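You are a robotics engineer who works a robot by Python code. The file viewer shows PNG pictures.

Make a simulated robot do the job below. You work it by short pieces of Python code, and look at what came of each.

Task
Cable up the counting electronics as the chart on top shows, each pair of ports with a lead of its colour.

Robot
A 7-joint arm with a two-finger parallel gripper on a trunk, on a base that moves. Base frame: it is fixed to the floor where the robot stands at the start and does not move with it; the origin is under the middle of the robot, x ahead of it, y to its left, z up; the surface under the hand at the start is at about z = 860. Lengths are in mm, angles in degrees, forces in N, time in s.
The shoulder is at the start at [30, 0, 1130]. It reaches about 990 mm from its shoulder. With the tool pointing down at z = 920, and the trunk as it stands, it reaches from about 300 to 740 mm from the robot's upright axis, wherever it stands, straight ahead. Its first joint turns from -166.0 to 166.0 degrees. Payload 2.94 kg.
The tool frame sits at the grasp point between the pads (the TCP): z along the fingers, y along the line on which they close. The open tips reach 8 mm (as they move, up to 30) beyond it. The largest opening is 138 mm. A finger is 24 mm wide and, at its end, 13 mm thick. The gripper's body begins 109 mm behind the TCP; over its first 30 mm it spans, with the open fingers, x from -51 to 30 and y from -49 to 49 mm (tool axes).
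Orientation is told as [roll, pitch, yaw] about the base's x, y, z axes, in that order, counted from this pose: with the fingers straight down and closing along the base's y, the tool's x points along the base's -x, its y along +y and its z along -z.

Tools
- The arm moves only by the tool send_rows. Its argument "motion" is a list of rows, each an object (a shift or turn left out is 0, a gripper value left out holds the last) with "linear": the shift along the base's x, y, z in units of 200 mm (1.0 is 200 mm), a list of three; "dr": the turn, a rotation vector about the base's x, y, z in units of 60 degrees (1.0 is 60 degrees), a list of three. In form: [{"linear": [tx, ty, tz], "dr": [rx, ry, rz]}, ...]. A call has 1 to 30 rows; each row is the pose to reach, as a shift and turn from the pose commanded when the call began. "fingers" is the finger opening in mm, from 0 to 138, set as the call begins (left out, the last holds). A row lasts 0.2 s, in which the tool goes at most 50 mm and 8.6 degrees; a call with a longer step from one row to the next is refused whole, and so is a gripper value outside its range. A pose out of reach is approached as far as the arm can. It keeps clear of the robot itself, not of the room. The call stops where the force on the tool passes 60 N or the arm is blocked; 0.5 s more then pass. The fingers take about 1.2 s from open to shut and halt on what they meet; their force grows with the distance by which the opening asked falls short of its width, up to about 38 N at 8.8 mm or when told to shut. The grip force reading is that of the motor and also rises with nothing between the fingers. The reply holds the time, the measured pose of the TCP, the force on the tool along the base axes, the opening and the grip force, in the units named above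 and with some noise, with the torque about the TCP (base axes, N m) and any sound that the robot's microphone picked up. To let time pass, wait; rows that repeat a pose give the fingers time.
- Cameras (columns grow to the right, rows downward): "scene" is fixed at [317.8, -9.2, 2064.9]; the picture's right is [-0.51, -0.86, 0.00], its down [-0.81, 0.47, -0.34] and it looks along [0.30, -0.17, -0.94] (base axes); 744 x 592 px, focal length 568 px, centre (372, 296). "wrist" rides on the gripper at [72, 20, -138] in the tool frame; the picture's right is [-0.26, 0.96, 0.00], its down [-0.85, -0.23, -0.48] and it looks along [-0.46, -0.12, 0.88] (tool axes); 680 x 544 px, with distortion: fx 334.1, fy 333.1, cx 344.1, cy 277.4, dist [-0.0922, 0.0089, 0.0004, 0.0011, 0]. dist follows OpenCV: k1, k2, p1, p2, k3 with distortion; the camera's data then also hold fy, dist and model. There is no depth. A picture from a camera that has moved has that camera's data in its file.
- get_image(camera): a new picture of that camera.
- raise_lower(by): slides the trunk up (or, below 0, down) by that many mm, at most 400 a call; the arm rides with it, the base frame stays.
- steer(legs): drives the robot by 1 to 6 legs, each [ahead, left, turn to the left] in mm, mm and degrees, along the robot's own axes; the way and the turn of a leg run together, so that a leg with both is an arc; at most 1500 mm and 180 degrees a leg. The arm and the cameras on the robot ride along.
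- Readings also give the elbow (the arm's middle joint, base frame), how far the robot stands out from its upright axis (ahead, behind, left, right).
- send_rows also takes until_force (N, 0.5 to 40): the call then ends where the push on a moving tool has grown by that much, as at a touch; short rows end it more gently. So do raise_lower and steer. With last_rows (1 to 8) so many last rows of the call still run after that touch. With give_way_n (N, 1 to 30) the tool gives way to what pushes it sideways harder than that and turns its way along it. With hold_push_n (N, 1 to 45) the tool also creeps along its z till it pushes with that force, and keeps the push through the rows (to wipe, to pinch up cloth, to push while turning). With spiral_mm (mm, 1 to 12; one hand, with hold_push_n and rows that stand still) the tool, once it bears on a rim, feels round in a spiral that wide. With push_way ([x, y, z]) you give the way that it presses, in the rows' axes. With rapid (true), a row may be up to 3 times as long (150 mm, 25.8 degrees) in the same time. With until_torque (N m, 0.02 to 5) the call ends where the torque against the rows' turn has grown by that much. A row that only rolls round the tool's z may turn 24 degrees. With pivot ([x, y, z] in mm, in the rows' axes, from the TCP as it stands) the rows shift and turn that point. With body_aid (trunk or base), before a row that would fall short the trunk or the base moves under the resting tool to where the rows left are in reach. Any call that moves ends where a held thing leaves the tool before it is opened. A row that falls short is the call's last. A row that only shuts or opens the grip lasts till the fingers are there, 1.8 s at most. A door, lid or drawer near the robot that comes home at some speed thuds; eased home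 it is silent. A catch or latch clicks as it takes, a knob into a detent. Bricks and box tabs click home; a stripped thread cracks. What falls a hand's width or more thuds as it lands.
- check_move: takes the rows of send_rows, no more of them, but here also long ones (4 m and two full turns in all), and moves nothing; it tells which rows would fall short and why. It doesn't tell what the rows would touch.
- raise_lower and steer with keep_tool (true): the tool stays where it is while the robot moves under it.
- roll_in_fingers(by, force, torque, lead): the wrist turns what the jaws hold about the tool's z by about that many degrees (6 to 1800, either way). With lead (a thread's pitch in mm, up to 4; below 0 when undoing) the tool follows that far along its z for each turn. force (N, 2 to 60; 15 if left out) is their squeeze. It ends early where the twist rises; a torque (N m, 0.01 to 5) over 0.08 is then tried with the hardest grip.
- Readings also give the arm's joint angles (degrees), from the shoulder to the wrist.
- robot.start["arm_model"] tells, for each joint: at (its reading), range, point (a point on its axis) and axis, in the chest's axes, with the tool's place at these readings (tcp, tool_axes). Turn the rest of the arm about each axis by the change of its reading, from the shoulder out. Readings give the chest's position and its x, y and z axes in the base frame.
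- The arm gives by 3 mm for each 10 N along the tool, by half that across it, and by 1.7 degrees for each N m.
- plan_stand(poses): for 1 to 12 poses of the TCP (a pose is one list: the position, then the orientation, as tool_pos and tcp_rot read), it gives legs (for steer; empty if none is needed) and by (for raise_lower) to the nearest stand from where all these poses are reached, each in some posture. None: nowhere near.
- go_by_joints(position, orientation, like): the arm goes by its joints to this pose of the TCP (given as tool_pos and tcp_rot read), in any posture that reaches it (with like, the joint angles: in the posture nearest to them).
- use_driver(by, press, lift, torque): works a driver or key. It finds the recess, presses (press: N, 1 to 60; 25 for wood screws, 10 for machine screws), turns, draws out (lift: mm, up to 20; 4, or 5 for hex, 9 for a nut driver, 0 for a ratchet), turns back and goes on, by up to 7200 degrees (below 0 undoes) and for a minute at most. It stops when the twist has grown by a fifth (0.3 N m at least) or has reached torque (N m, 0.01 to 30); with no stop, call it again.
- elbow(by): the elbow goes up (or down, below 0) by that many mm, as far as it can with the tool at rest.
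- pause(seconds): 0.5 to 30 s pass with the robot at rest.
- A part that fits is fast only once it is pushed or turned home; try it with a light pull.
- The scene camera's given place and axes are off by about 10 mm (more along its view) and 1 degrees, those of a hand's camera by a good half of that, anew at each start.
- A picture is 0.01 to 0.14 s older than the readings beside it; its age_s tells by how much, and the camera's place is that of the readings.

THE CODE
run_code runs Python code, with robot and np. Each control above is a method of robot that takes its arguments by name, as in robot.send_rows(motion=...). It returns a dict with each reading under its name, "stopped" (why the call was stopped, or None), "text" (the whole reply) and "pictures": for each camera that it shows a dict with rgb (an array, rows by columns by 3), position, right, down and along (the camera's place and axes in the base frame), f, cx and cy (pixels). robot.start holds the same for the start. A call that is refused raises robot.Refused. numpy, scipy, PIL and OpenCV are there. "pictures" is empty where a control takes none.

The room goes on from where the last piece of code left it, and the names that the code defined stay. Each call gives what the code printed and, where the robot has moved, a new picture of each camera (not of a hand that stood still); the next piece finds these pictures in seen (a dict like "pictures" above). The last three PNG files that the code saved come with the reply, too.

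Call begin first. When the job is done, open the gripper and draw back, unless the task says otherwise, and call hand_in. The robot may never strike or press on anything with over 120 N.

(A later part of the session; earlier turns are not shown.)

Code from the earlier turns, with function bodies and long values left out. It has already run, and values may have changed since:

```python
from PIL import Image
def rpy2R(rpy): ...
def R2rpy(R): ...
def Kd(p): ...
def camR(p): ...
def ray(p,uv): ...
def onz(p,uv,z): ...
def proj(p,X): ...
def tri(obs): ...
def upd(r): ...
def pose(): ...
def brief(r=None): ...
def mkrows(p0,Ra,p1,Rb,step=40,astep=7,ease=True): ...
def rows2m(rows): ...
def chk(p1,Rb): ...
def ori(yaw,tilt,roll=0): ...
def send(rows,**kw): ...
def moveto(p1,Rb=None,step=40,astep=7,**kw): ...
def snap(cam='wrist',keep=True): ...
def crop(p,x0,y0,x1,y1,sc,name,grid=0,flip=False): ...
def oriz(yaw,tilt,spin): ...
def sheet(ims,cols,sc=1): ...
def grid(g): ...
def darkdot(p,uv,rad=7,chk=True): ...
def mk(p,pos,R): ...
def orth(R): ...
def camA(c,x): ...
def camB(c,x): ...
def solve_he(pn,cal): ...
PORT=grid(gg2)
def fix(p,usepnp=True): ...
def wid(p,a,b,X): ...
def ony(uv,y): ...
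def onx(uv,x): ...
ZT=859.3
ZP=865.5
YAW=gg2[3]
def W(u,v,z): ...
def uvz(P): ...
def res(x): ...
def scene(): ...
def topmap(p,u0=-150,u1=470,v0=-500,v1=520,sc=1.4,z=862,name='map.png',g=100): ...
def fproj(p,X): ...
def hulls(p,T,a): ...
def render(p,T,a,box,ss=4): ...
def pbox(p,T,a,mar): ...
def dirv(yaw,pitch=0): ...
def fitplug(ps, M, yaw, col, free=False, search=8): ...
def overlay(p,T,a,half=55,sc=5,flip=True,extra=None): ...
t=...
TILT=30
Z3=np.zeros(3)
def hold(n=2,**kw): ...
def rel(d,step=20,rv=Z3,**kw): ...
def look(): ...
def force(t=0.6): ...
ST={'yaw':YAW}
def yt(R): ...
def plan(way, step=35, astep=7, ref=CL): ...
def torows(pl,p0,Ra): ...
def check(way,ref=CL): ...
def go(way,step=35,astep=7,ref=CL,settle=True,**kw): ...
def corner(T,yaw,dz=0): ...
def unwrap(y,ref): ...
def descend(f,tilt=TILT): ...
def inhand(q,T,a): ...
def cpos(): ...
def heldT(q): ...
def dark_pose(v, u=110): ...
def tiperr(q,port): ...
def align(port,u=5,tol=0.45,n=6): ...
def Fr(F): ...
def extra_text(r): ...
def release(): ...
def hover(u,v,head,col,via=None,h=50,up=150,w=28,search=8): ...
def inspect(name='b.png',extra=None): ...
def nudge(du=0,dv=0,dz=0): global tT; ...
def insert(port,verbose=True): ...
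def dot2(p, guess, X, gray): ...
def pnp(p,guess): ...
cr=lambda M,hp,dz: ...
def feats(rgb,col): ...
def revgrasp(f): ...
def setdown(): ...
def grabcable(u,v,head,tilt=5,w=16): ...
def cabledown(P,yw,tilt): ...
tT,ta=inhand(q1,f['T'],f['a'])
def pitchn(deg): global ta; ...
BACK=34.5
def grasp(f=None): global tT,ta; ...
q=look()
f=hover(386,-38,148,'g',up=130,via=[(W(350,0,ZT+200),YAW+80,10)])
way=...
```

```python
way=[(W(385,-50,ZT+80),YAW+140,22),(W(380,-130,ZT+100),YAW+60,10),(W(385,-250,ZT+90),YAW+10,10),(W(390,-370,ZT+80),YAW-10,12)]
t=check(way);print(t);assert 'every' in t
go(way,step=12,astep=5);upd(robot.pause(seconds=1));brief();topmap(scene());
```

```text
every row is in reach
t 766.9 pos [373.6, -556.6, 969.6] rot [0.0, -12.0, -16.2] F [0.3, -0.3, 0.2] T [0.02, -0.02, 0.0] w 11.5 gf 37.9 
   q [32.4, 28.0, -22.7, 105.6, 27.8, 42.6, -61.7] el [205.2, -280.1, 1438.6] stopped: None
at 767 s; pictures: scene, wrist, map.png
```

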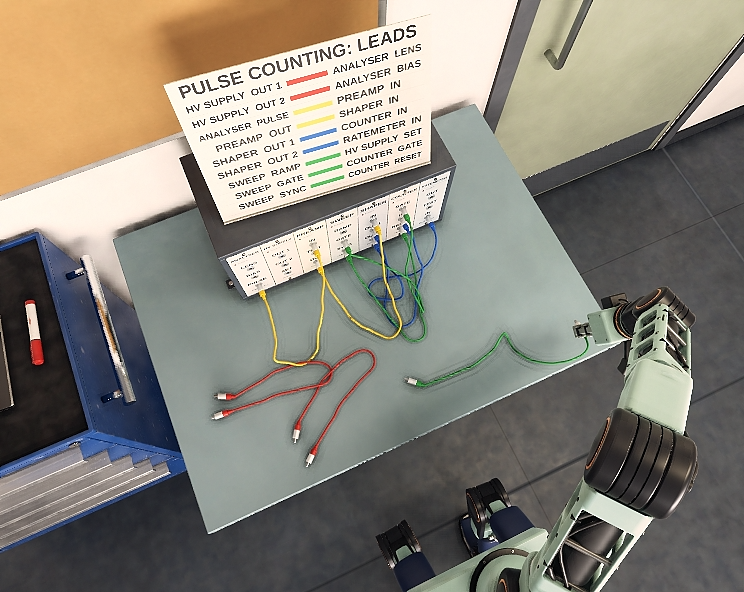

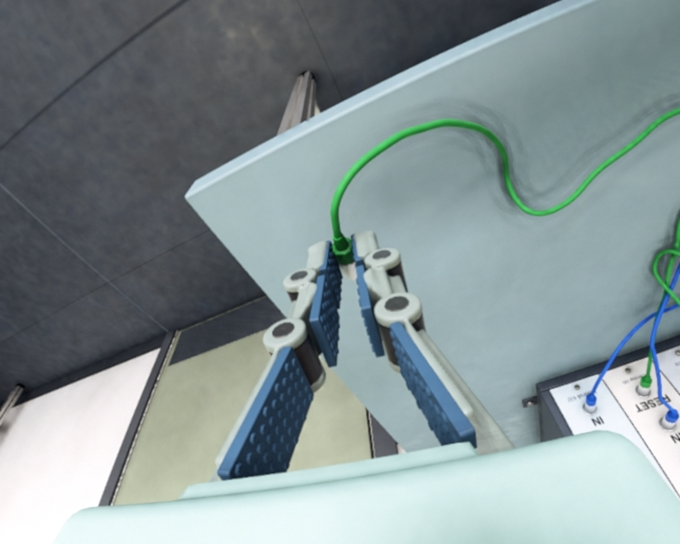

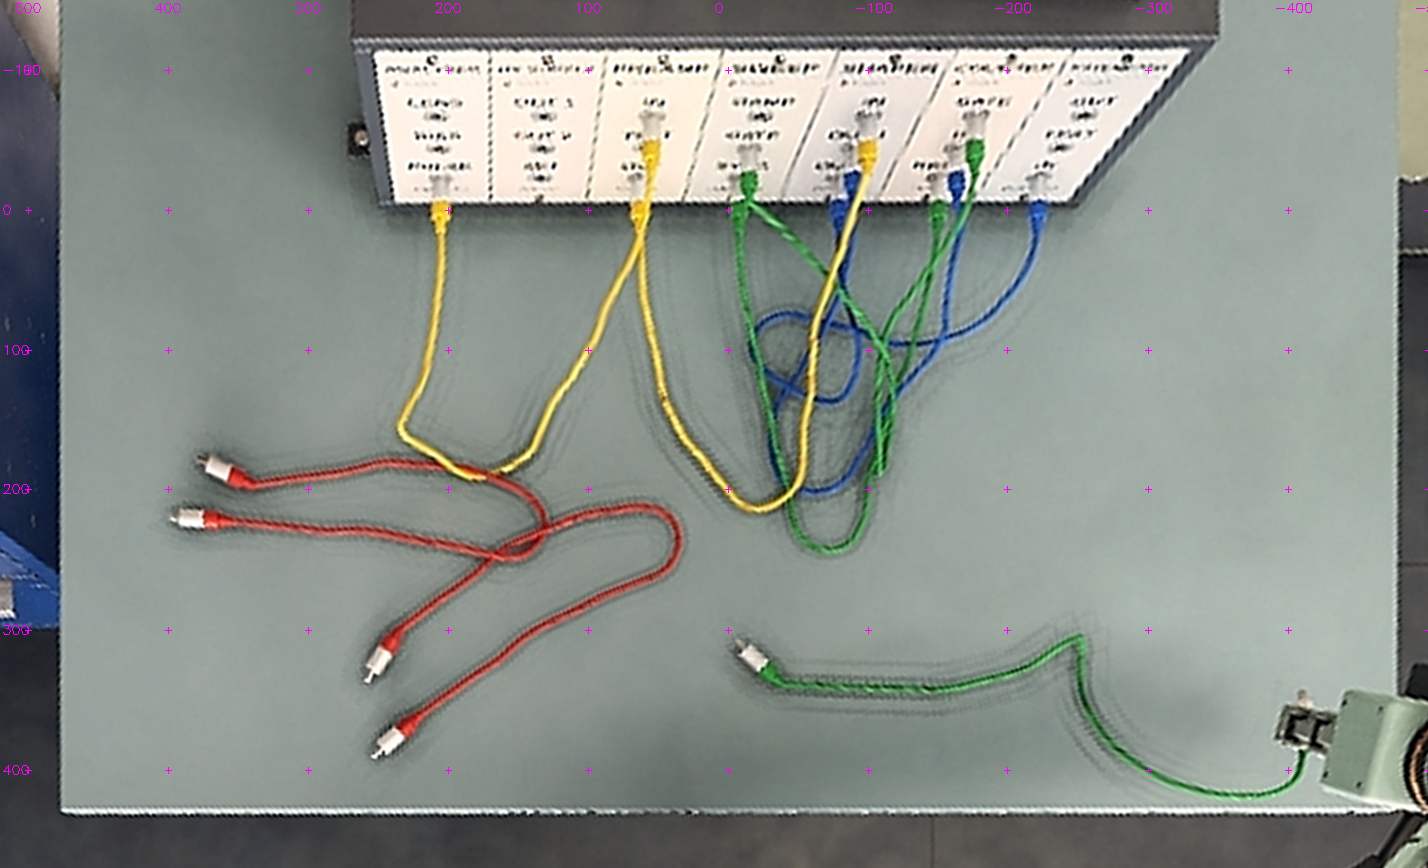

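```python
way=[(W(350,-300,ZT+170),YAW-10,12),(W(280,-150,ZT+220),YAW,15),(W(255,-20,ZT+200),YAW,22)]
t=check(way);print(t);assert 'every' in t
go(way,step=14,astep=4,settle=False)
go([(dark_pose(0,215),YAW,TILT)],ref=tT,step=14);q=inspect();brief();topmap(scene());
```

```text
every row is in reach
t 776.1 pos [543.5, -203.1, 1023.1] rot [-0.3, -30.1, -6.2] F [-0.4, -0.1, 0.1] T [0.04, 0.03, -0.01] w 11.5 gf 37.8 
   q [-8.5, 8.1, -9.6, 128.4, 6.5, 13.7, -6.8] el [145.9, -148.7, 1486.5] stopped: None
at 776 s; pictures: scene, wrist, b.png, map.png
```

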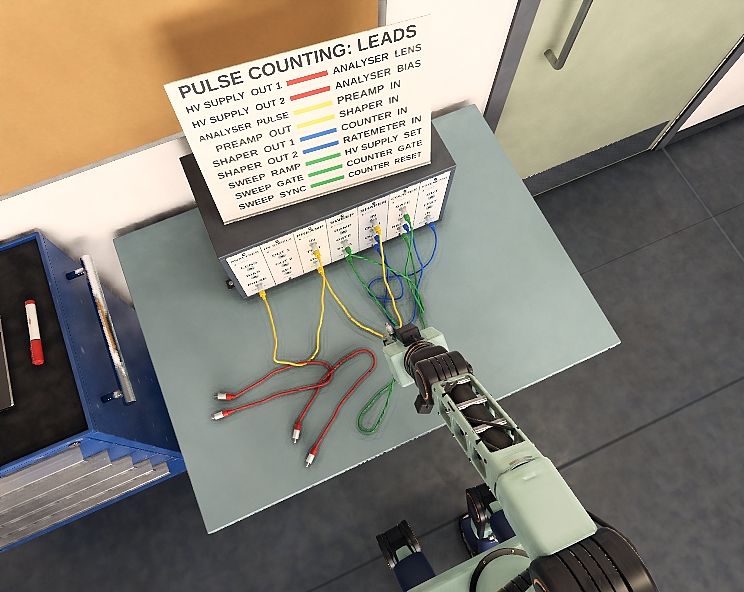

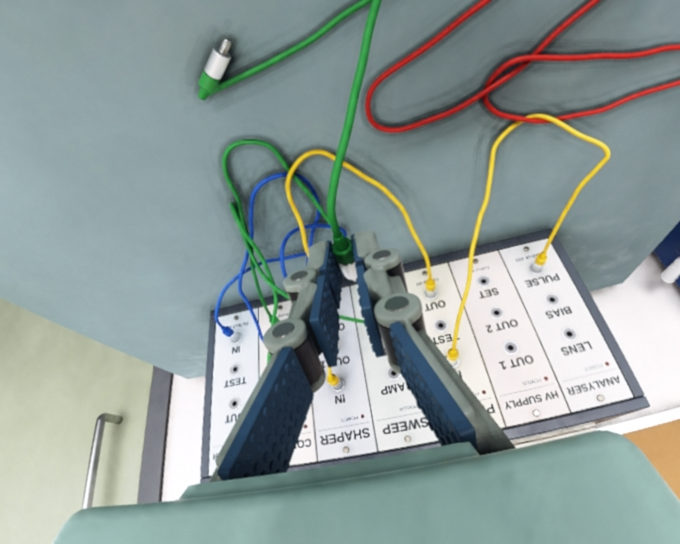

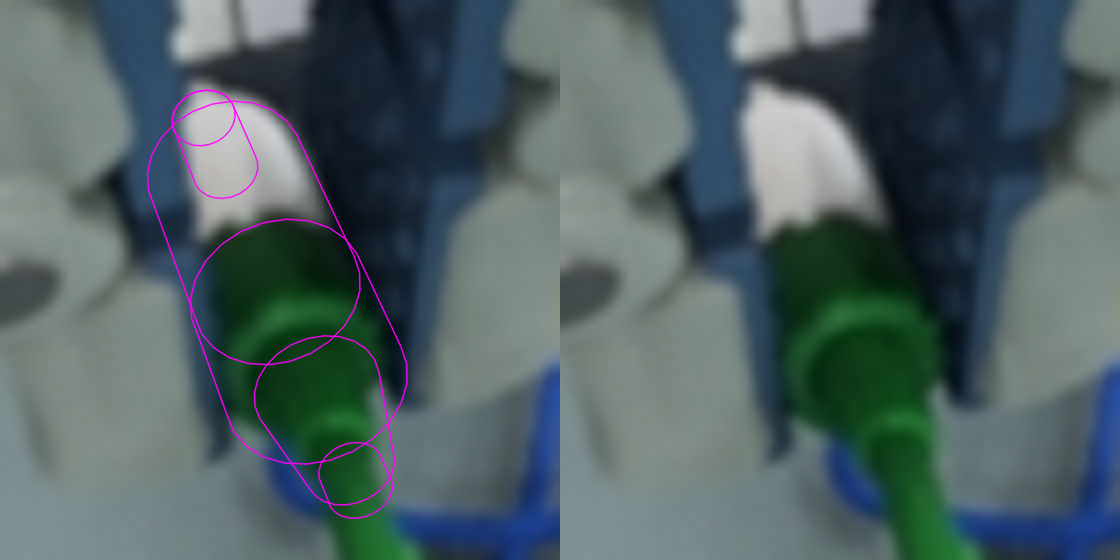

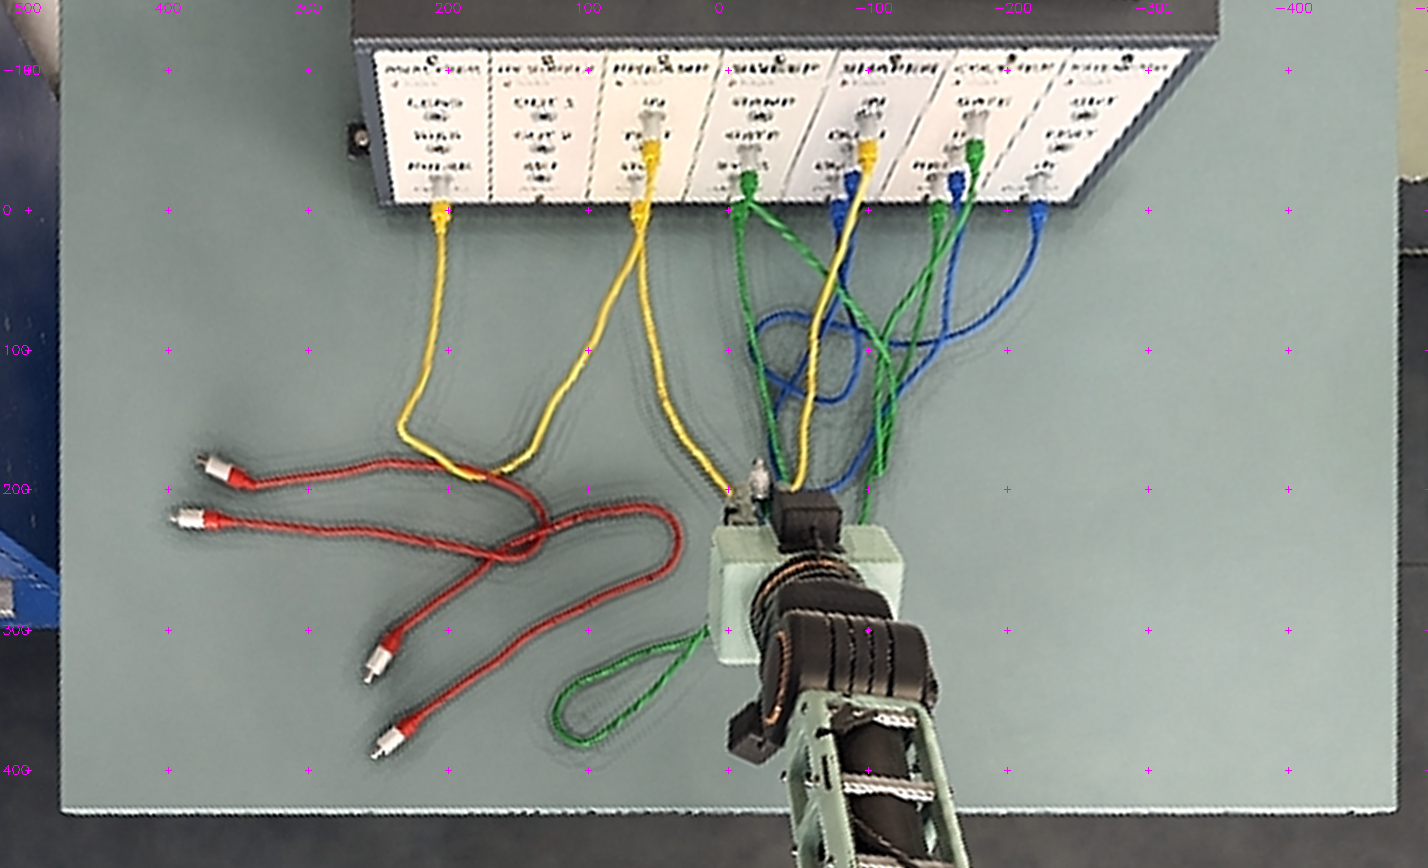

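```python
nudge(du=0.4,dz=0.4)
q=insert(PORT[3][0])
go([(W(140,0,ZT+250),YAW,TILT),(W(300,-60,ZT+200),YAW,5)]);upd(robot.pause(seconds=1.5));brief()
q=look();topmap(q,u0=-50,u1=430,v0=-300,v1=380,sc=2,name='b.png',g=50);
```

```text
align [ 7.553  0.5   -0.182] [0.205 0.233] 7
  align [ 4.993 -0.066  0.579] [0.239 0.275] 7
  align [ 4.443 -0.383 -0.385] [0.225 0.263] 7
  align [ 4.446 -0.187 -0.262] [0.236 0.266] 7
   [1.7 0.3 0.2] [0.2 0.2] [ 0.6  0.4 -0.8] 11.5 []
   [ 0.2 -0.7  0.3] [0.1 0.2] [ 1.4 -1.7  0. ] 11.5 []
   [-1.4 -0.6  0.3] [-0.1  0. ] [ 3.4 -1.7 -0.4] 11.5 []
   [-2.6 -0.6  0.3] [-0.1 -0.1] [ 6.  -1.4  0.1] 11.5 []
   [-3.5 -0.6  0.3] [-0.  -0.3] [ 8.3 -2.   0.9] 11.5 []
   [-6.6 -0.4  0.2] [-0.1 -0.2] [ 7.7 -2.8  2.2] 11.5 []
   [-8.3 -0.4  0.3] [-0.  -0.4] [ 8.6 -2.   0.6] 11.5 ['heard: snap']
   [-8.3 -0.4  0.3] [-0.  -0.5] [12.3 -2.3  1. ] 11.5 []
   [-8.3 -0.4  0.3] [-0.   0.2] [-2.3 -1.9 -0.9] 11.5 []
   [-8.2 -0.4  0.3] [-0.   0.4] [-3.2 -1.8  0.2] 11.5 []
pull test True depth -8.3 -8.2
t 796.7 pos [504.1, -259.4, 1090.2] rot [0.0, -4.9, -6.4] F [-0.6, 0.4, -0.2] T [0.0, -0.02, 0.03] w 25.7 gf 0.0 
   q [-5.4, 11.7, -15.8, 104.5, 4.7, 59.5, -12.2] el [163.6, -156.0, 1481.8] stopped: None
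at 797 s; pictures: scene, wrist, a.png, b.png
```

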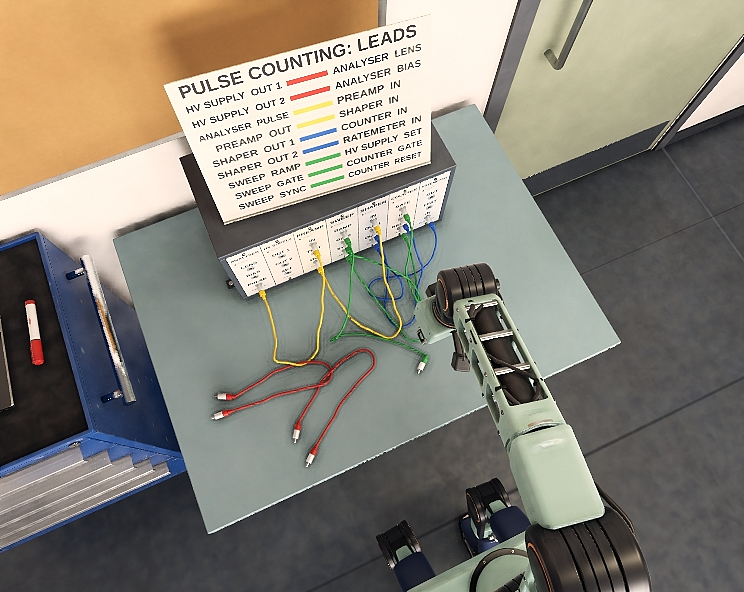

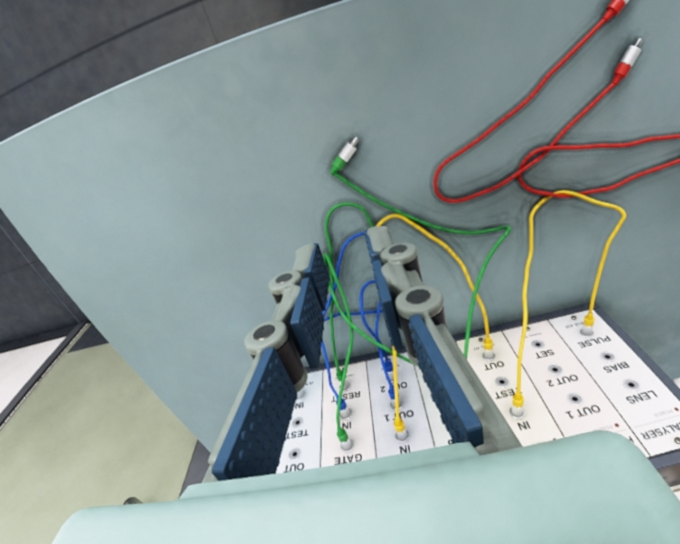

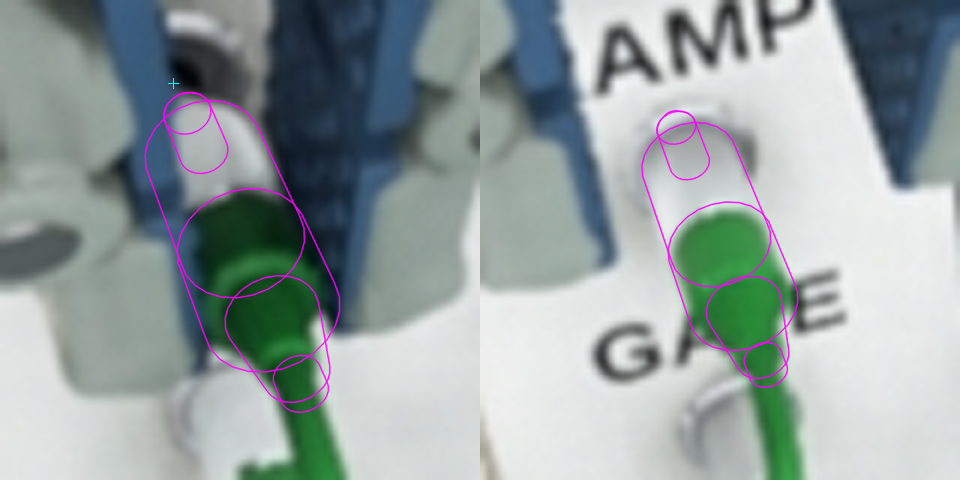

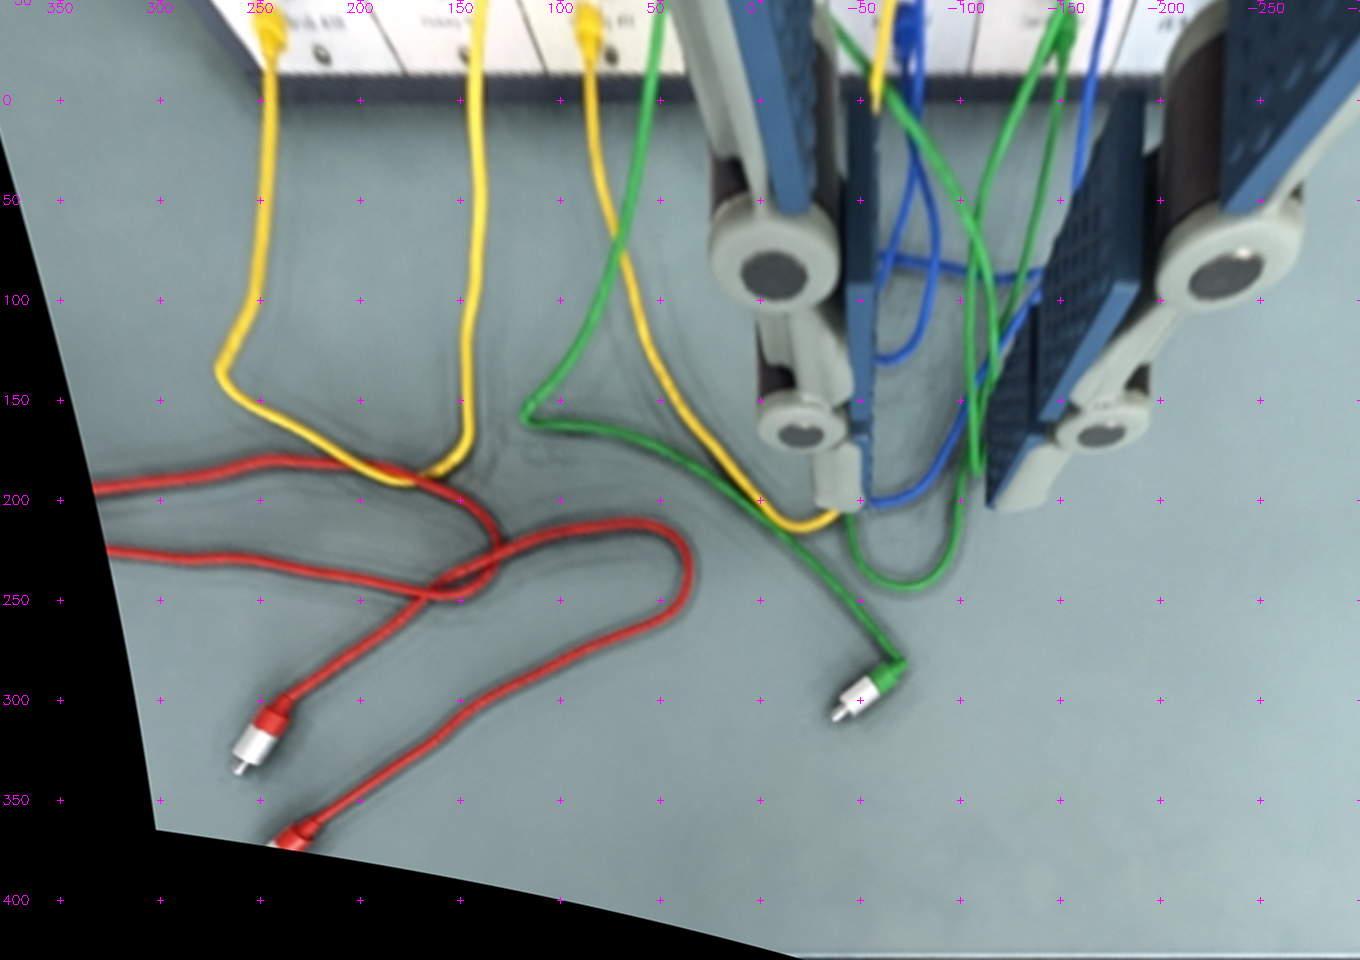

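```python
f=hover(293,-56,130,'g',up=130,via=[(W(300,-60,ZT+180),YAW+70,8)]);assert f['q']>0.6
grasp()
way=[(W(295,-40,ZT+100),YAW+120,22),(W(280,50,ZT+130),YAW+50,12),(W(230,130,ZT+140),YAW+5,20)]
t=check(way);print(t);assert 'every' in t
go(way,step=12,astep=5,settle=False)
go([(dark_pose(140,160),YAW,TILT)],ref=tT,step=14);q=inspect();brief();topmap(scene());
```

```text
plug [294.323 -55.041 865.5  ] 130.0 q 0.75 joints [19.7, 44.6, 3.3, 84.4, 13.8, 77.2, -153.0]
touch corner err [ 0.726 -0.28   0.011] [0.1, -0.6, 0.7]
width 11.9 37.8 [0.2, -0.3, -0.3]
in hand [-20.807   0.059  41.149] [-0.867  0.     0.498]
corner z 858.8112446548857 0
lifted 11.3
every row is in reach
t 818.8 pos [615.6, -70.5, 990.5] rot [0.7, -30.1, -6.8] F [0.2, -0.7, 0.9] T [0.03, -0.02, -0.02] w 11.3 gf 37.9 
   q [-39.1, 23.6, -24.7, 115.3, 3.3, 14.2, 16.0] el [211.1, -63.0, 1454.6] stopped: None
at 819 s; pictures: scene, wrist, a.png, b.png, map.png
```

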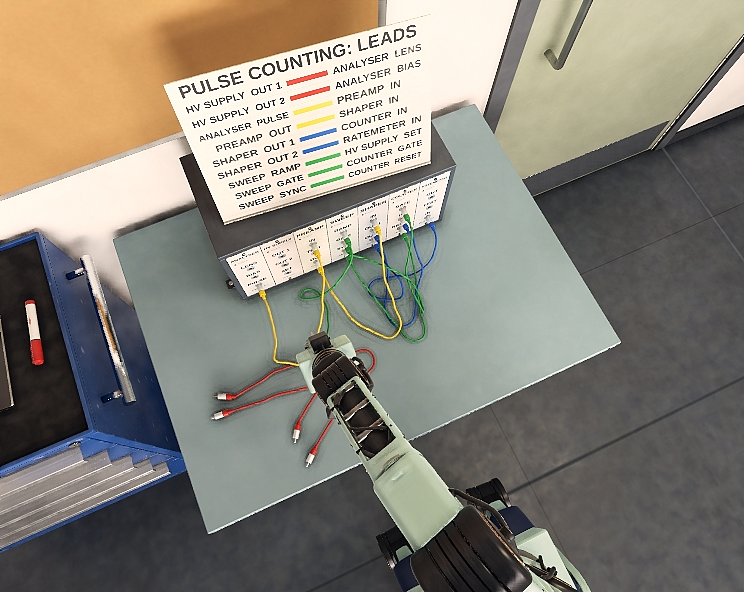

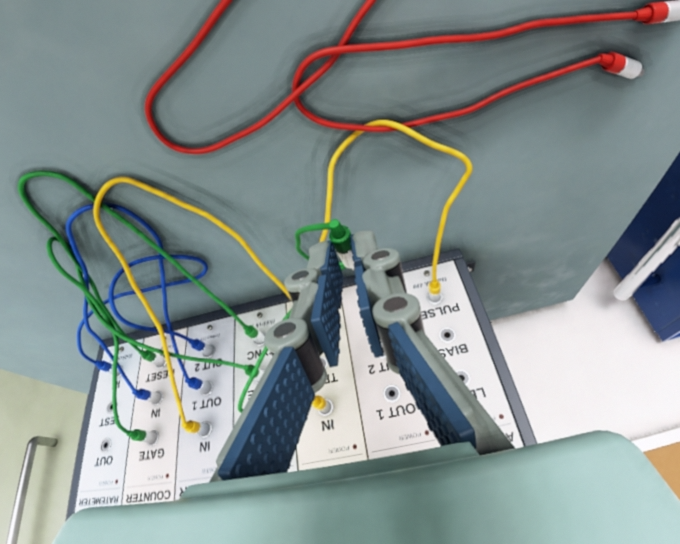

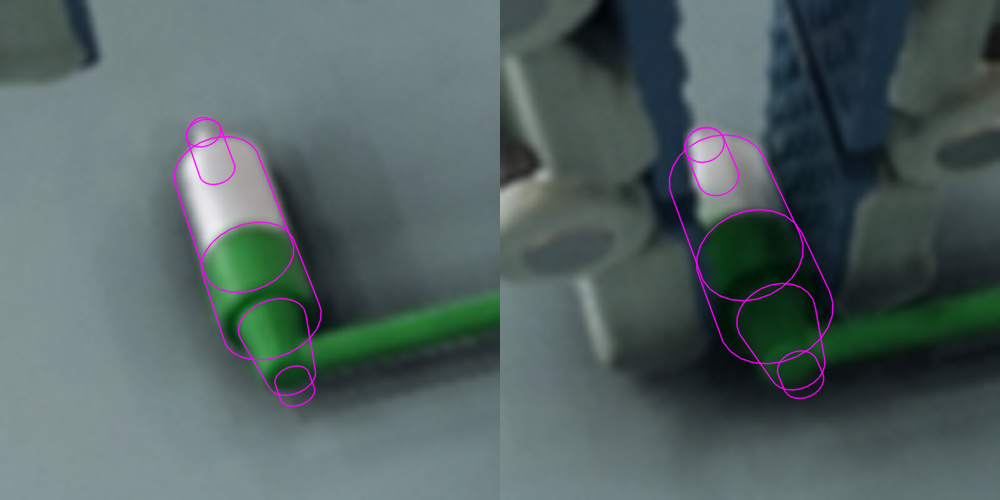

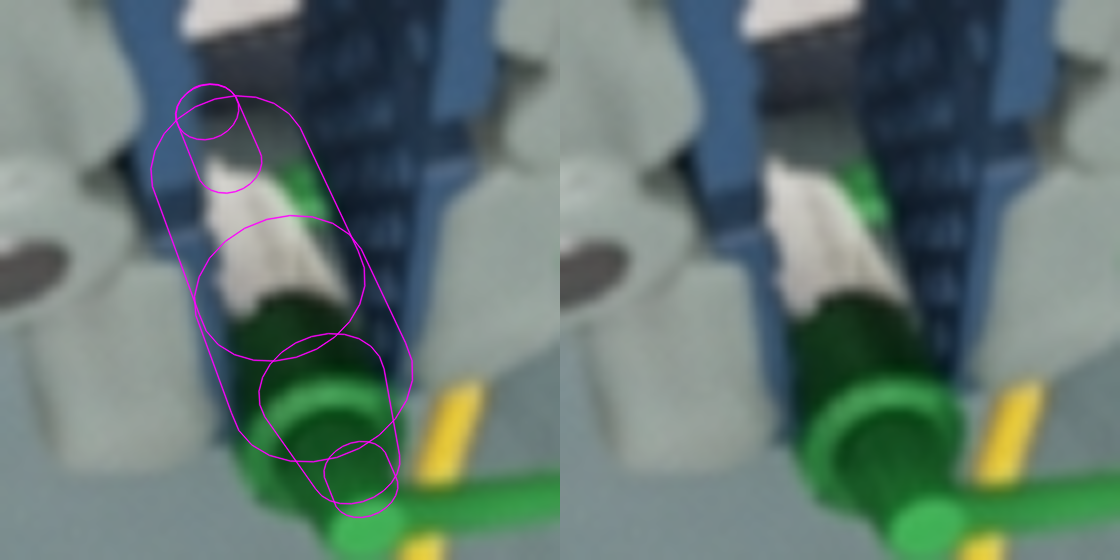

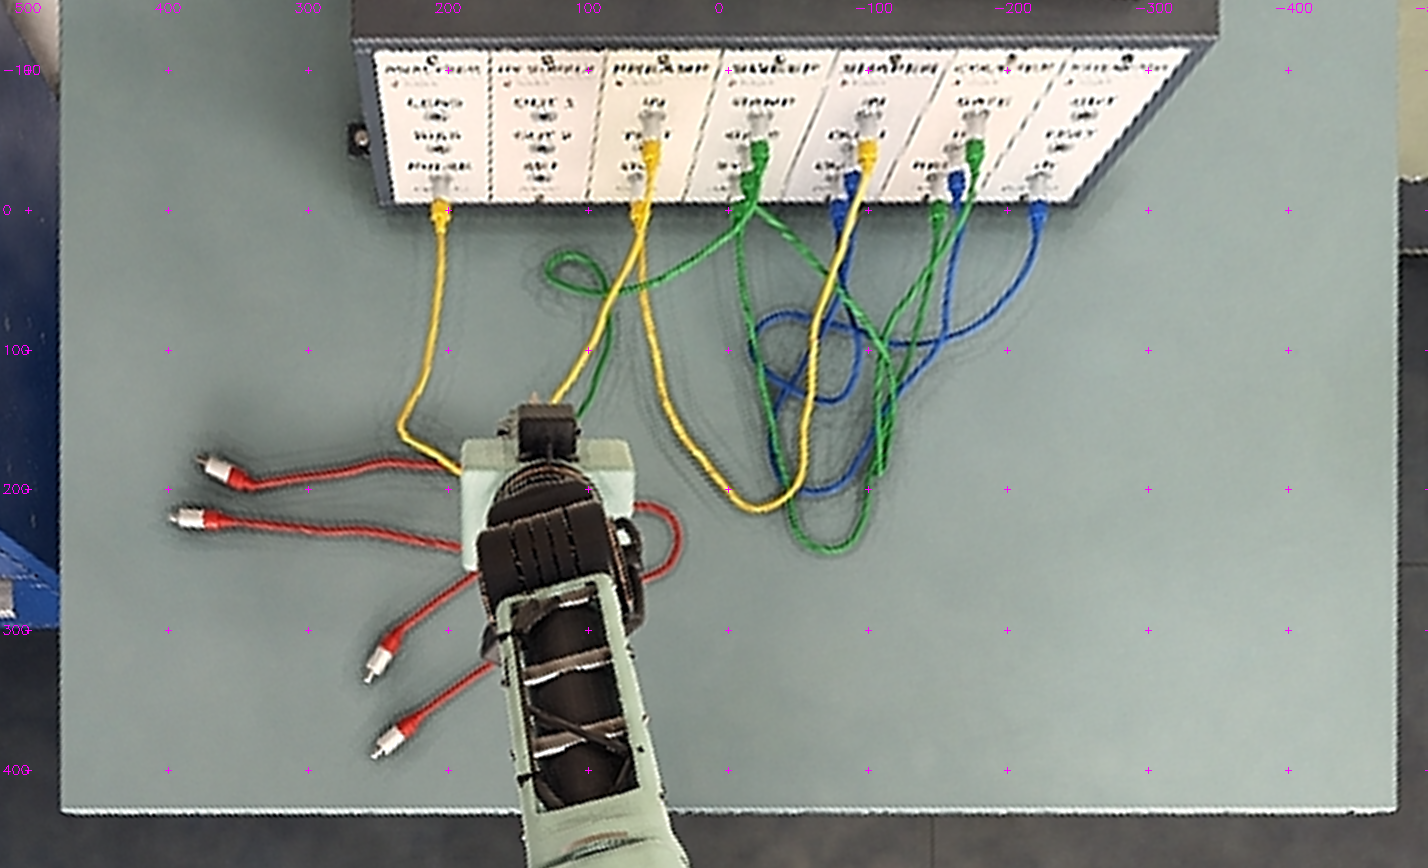

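```python
way=[(W(260,80,ZT+130),YAW+20,15),(W(330,0,ZT+100),YAW+80,15),(W(345,-20,ZT+25),YAW+120,TILT)]
t=check(way);print(t);assert 'every' in t
go(way,step=10,astep=4);q=inspect();brief();topmap(scene());
```

```text
every row is in reach
STOPPED: stopped in row 11: the held thing left the tool; the commanded pose is now the measured one
Traceback (most recent call last):
  File "code84", line 3, in <module>
    go(way,step=10,astep=4);q=inspect();brief();topmap(scene());
    ~~^^^^^^^^^^^^^^^^^^^^^
  File "code19", line 28, in go
    if r['stopped']: raise RuntimeError(r['text'])
                     ^^^^^^^^^^^^^^^^^^^^^^^^^^^^^
RuntimeError: t: 821.3
tool_pos: [558.2, -116.6, 1017.9]
tcp_rot: [-0.3, -16.0, 11.8]
wrist_force: [0.4, -0.5, 0.5]
torque: [0.02, 0.01, 0.01]
gripper_width: 0.0
grasp_force: 30.5
joint angles: [-16.8, 16.1, -9.8, 113.3, 9.3, 35.3, -17.3]
elbow: [189.3, -128.4, 1471.1]
joints allow a turn about the tool's z of: [230.0, -210.0]
trunk travel left (down, up): [-357.0, 97.0]
robot x, y, heading: [29.5, -141.8, -6.6]
stands out: [543.0, 283.0, 283.0, 283.0]
chest position: [31.1, -141.9, 1137.7]
chest axes: [[0.9939, -0.1104, -0.0001], [0.1104, 0.9939, -0.0001], [0.0001, 0.0001, 1.0]]
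heard: thud
stopped in row 11: the held thing left the tool; the commanded pose is now the measured one
at 821 s; pictures: scene, wrist
```

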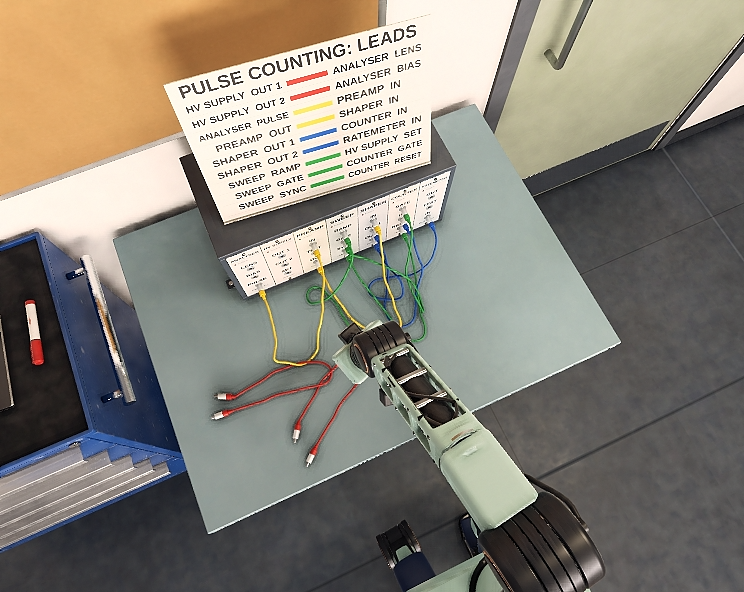

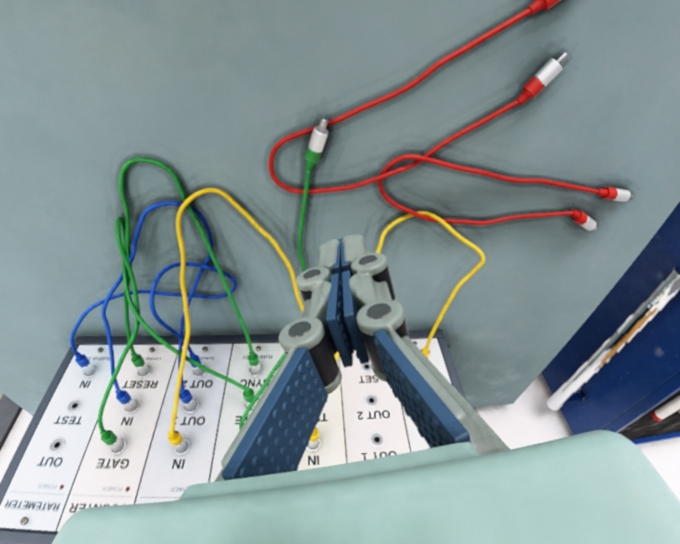

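```python
upd(robot.pause(seconds=1));q=look();M=onz(q,[(314,154)],ZP)[0];f=fitplug(q,M,YAW+178,'g');print(uvz(f['M']),f['yaw']-YAW,f['q'])
yw=unwrap(f['yaw']-180,YAW)
c=f['M']+f['a']*9
go([(np.r_[c[:2],ZT+110],yw,10),(np.r_[c[:2],ZT+55],yw,10)],fingers=24)
q=look();f=fitplug(q,f['M'],f['yaw'],'g');print(uvz(f['M']),f['yaw']-YAW,f['q'])
Image.fromarray(overlay(q,f['T'],f['a'],half=70,sc=5)).save('a.png');topmap(q,u0=140,u1=330,v0=-20,v1=180,sc=4,name='b.png',g=20);
```

```text
[253.526  73.328 865.5  ] 162.76154550379786 0.7828682473382524
[253.366  72.72  865.5  ] 165.31580675214983 0.778611208769052
at 825 s; pictures: scene, wrist, a.png, b.png
```

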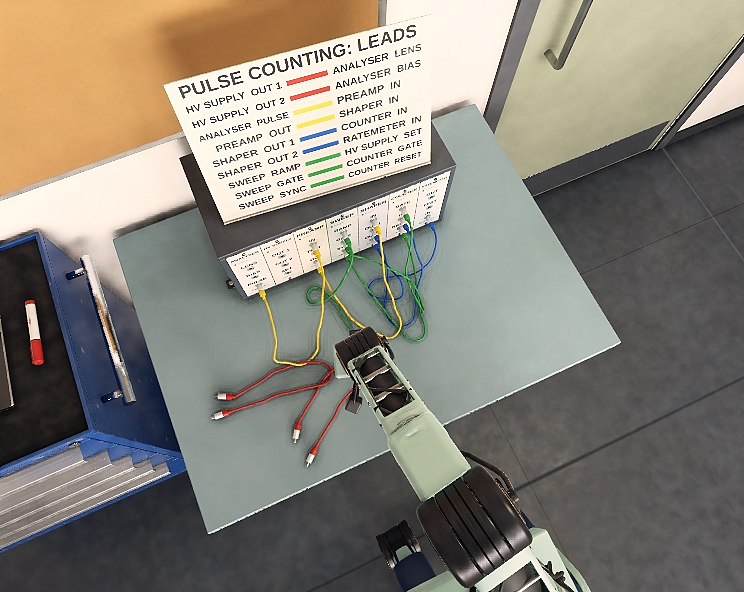

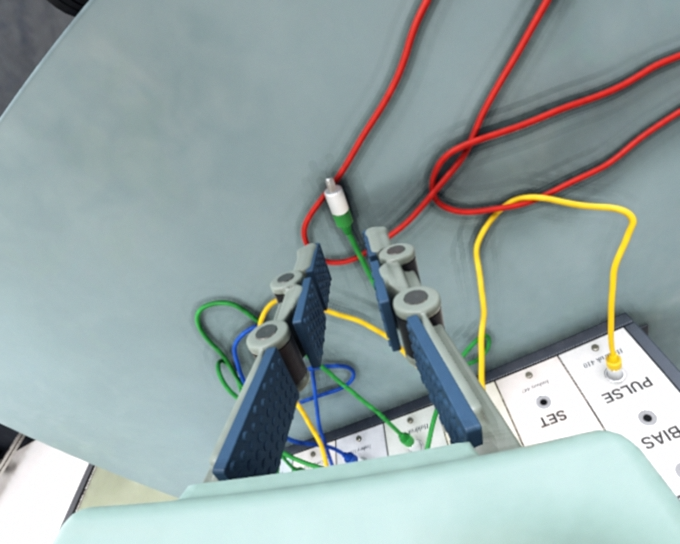

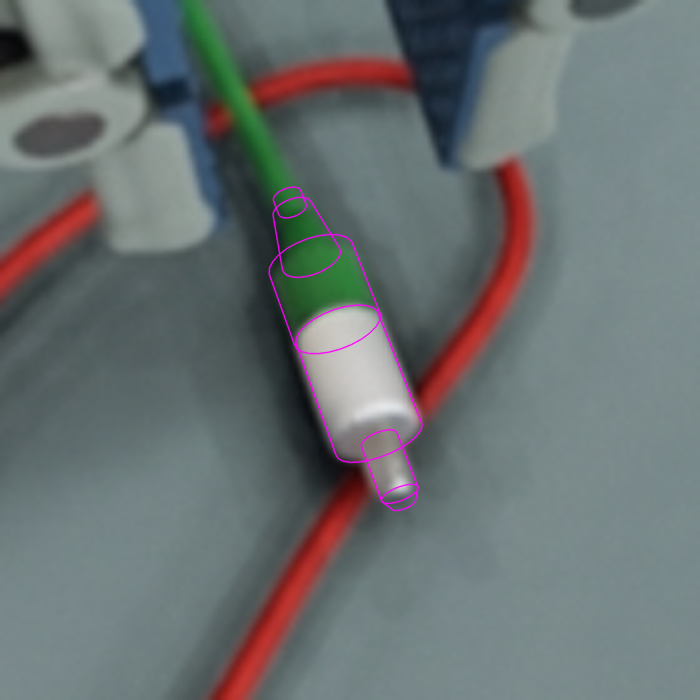

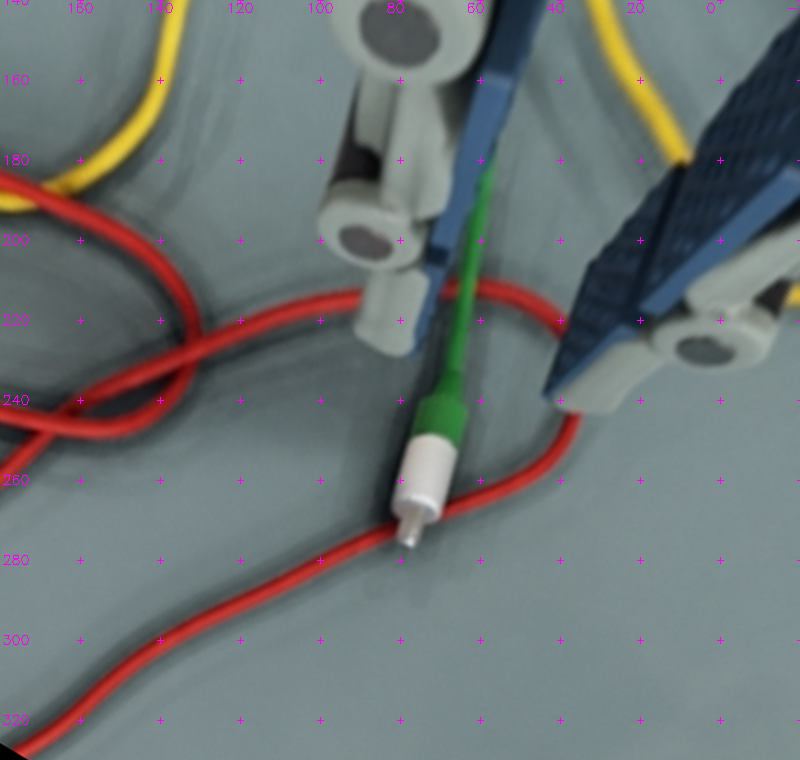

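```python
hold(2,fingers=19)
y=f['yaw']-180;c=f['M']-f['a']*2.5
descend(dict(T=c+dirv(y)*BACK,yaw=y),tilt=8)
rel([0,0,-1]);r=hold(3,fingers=0);print('width',r['gripper_width'],r['grasp_force'],uvz(cpos()))
q1=look();a=crop(q1,295,200,395,300,5,None,flip=True)
r=rel([0,0,15],step=2);print(r['gripper_width']);q2=look();b=crop(q2,295,200,395,300,5,None,flip=True)
Image.fromarray(np.hstack([a,b])).save('a.png')
```

```text
touch corner err [-1.497  0.7   -0.044] [0.7, 0.1, 0.9]
width 11.3 37.8 [252.159  72.151 857.656]
11.3
at 834 s; pictures: scene, wrist, a.png
```

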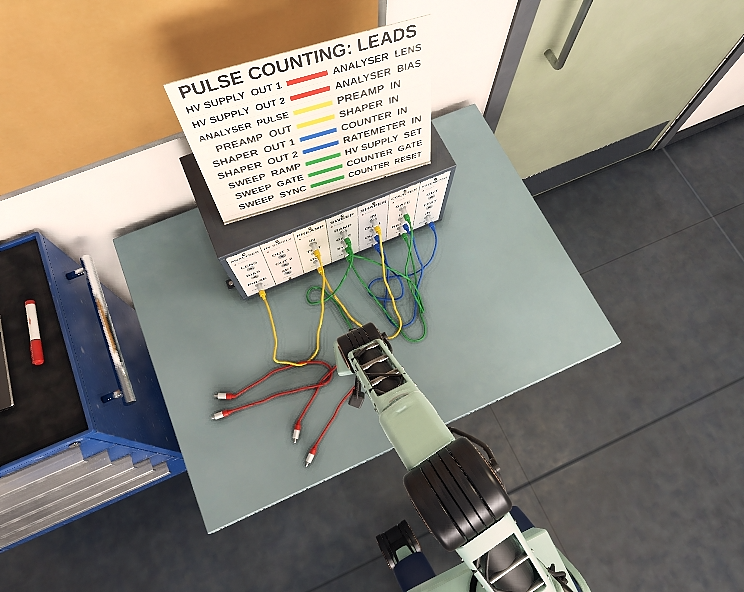

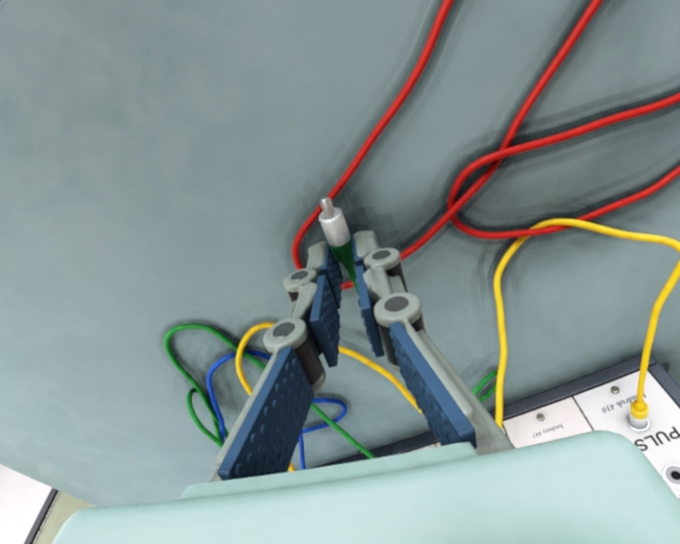

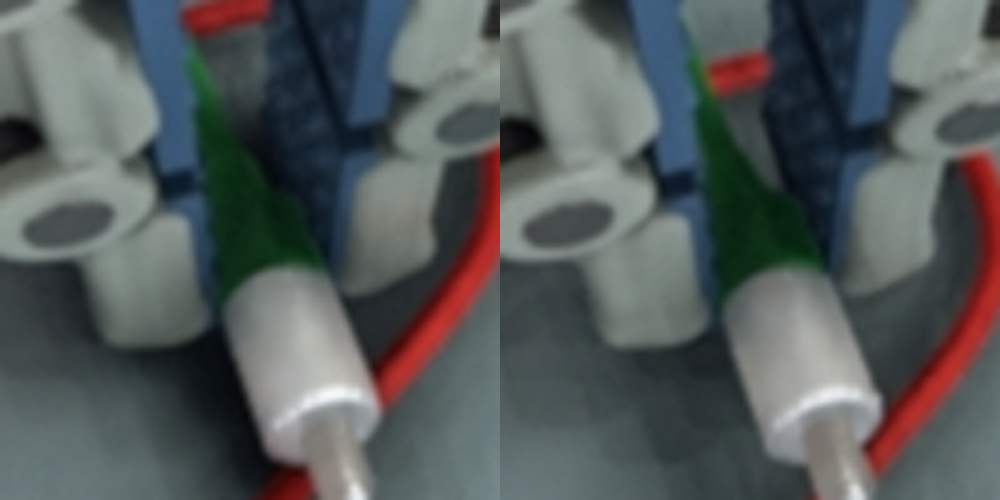

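```python
way=[(W(320,30,ZT+22),ST['yaw'],8),(W(385,-90,ZT+22),YAW-40,8),(W(350,-110,ZT+18),YAW-48,8)]
t=check(way);print(t);assert 'every' in t
go(way,step=8,astep=4);brief();a=topmap(scene(),u0=-50,u1=430,v0=-300,v1=380,sc=1.5,name='a.png')
c=cpos();rel([0,0,ZT+5-c[2]],step=4)
r=upd(robot.send_rows(motion=rows2m([(np.array([0,0,-(i+1.)]),Z3) for i in range(8)]),until_force=2.5))
rel([0,0,0.7]);hold(3,fingers=17);upd(robot.pause(seconds=2));hold(2,fingers=26);rel([0,0,60],step=10);upd(robot.pause(seconds=2))
q=look();topmap(q,u0=180,u1=430,v0=-300,v1=100,sc=3,name='b.png',g=20);
```

```text
every row is in reach
t 841.3 pos [441.2, -308.6, 908.3] rot [0.2, -7.9, -54.3] F [-0.1, -0.2, 0.0] T [-0.01, 0.0, 0.0] w 11.3 gf 38.3 
   q [-8.1, 24.3, -25.2, 125.6, 13.5, 25.9, 21.7] el [236.6, -151.0, 1450.7] stopped: None
at 853 s; pictures: scene, wrist, a.png, b.png
```

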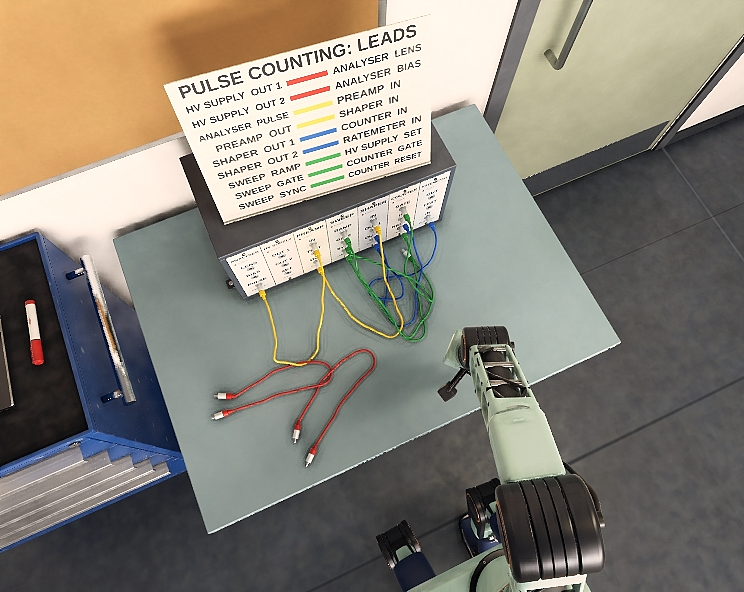

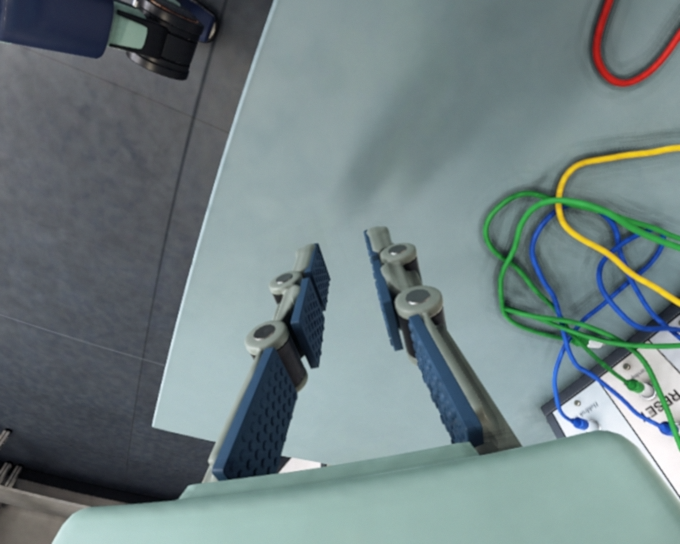

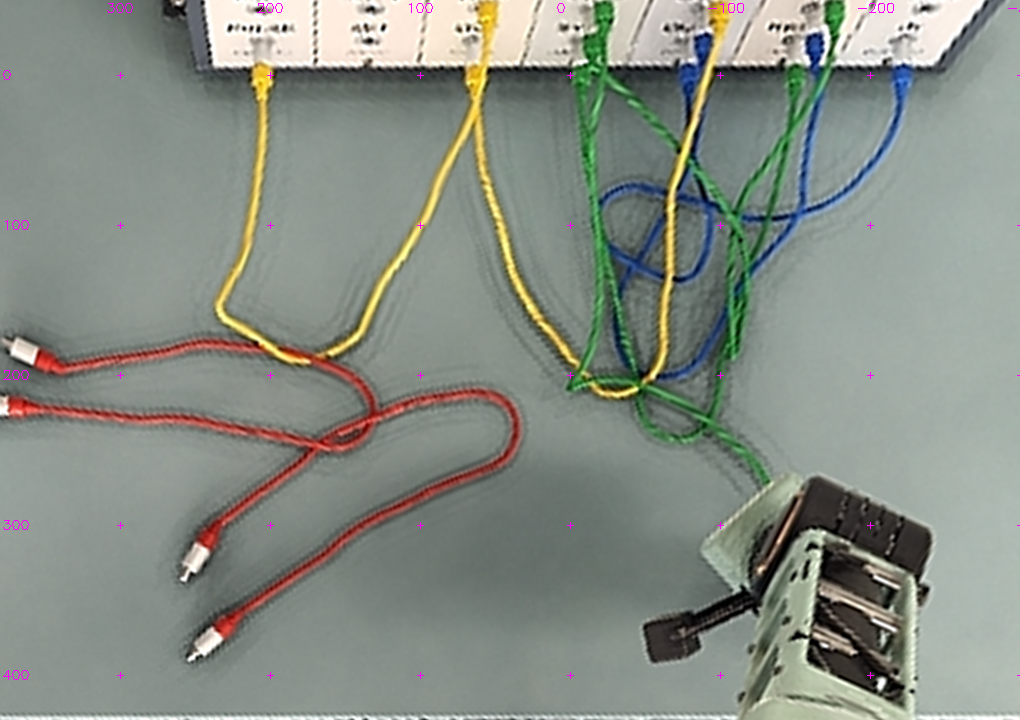

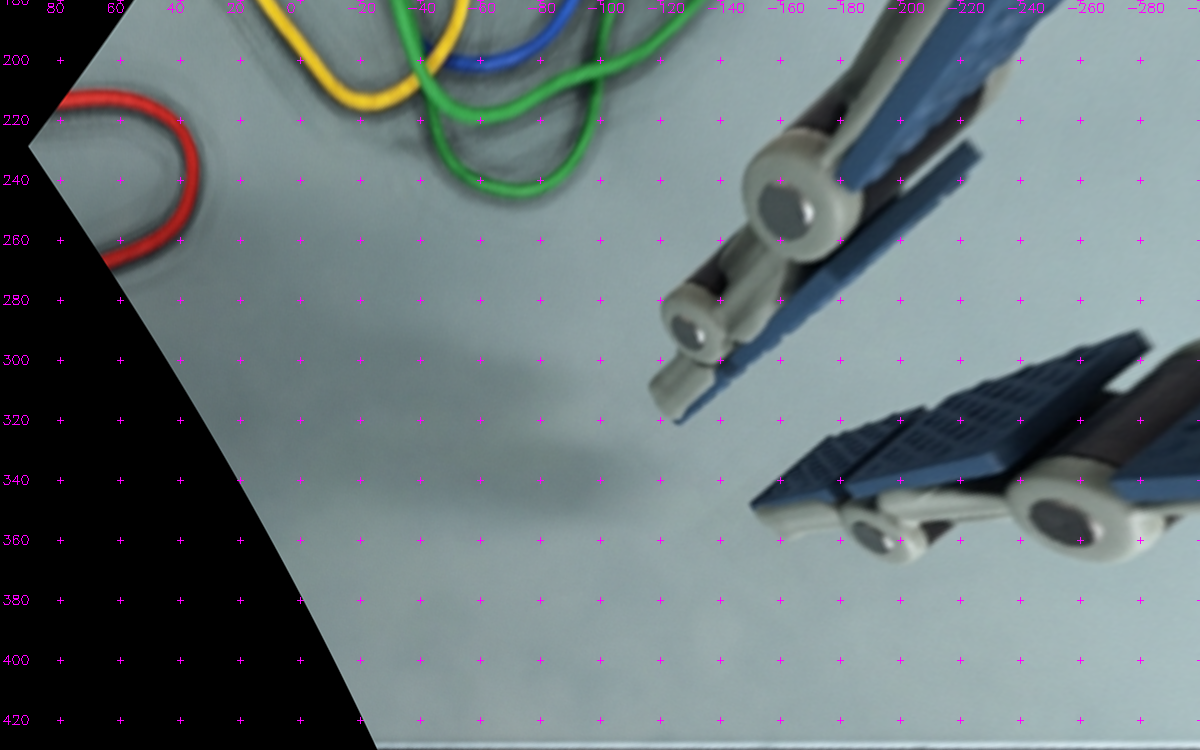

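```python
go([(W(260,-170,ZT+150),YAW+20,8)]);qa=look();topmap(qa,u0=-30,u1=290,v0=-290,v1=60,sc=3.5,name='a.png',g=20)
go([(W(200,-270,ZT+130),YAW+50,10)]);qb=look();topmap(qb,u0=-30,u1=290,v0=-290,v1=60,sc=3.5,name='b.png',g=20)
topmap(scene(),u0=-60,u1=290,v0=-290,v1=60,sc=3,name='c.png',g=20);
```

```text
at 857 s; pictures: scene, wrist, a.png, b.png, c.png
```

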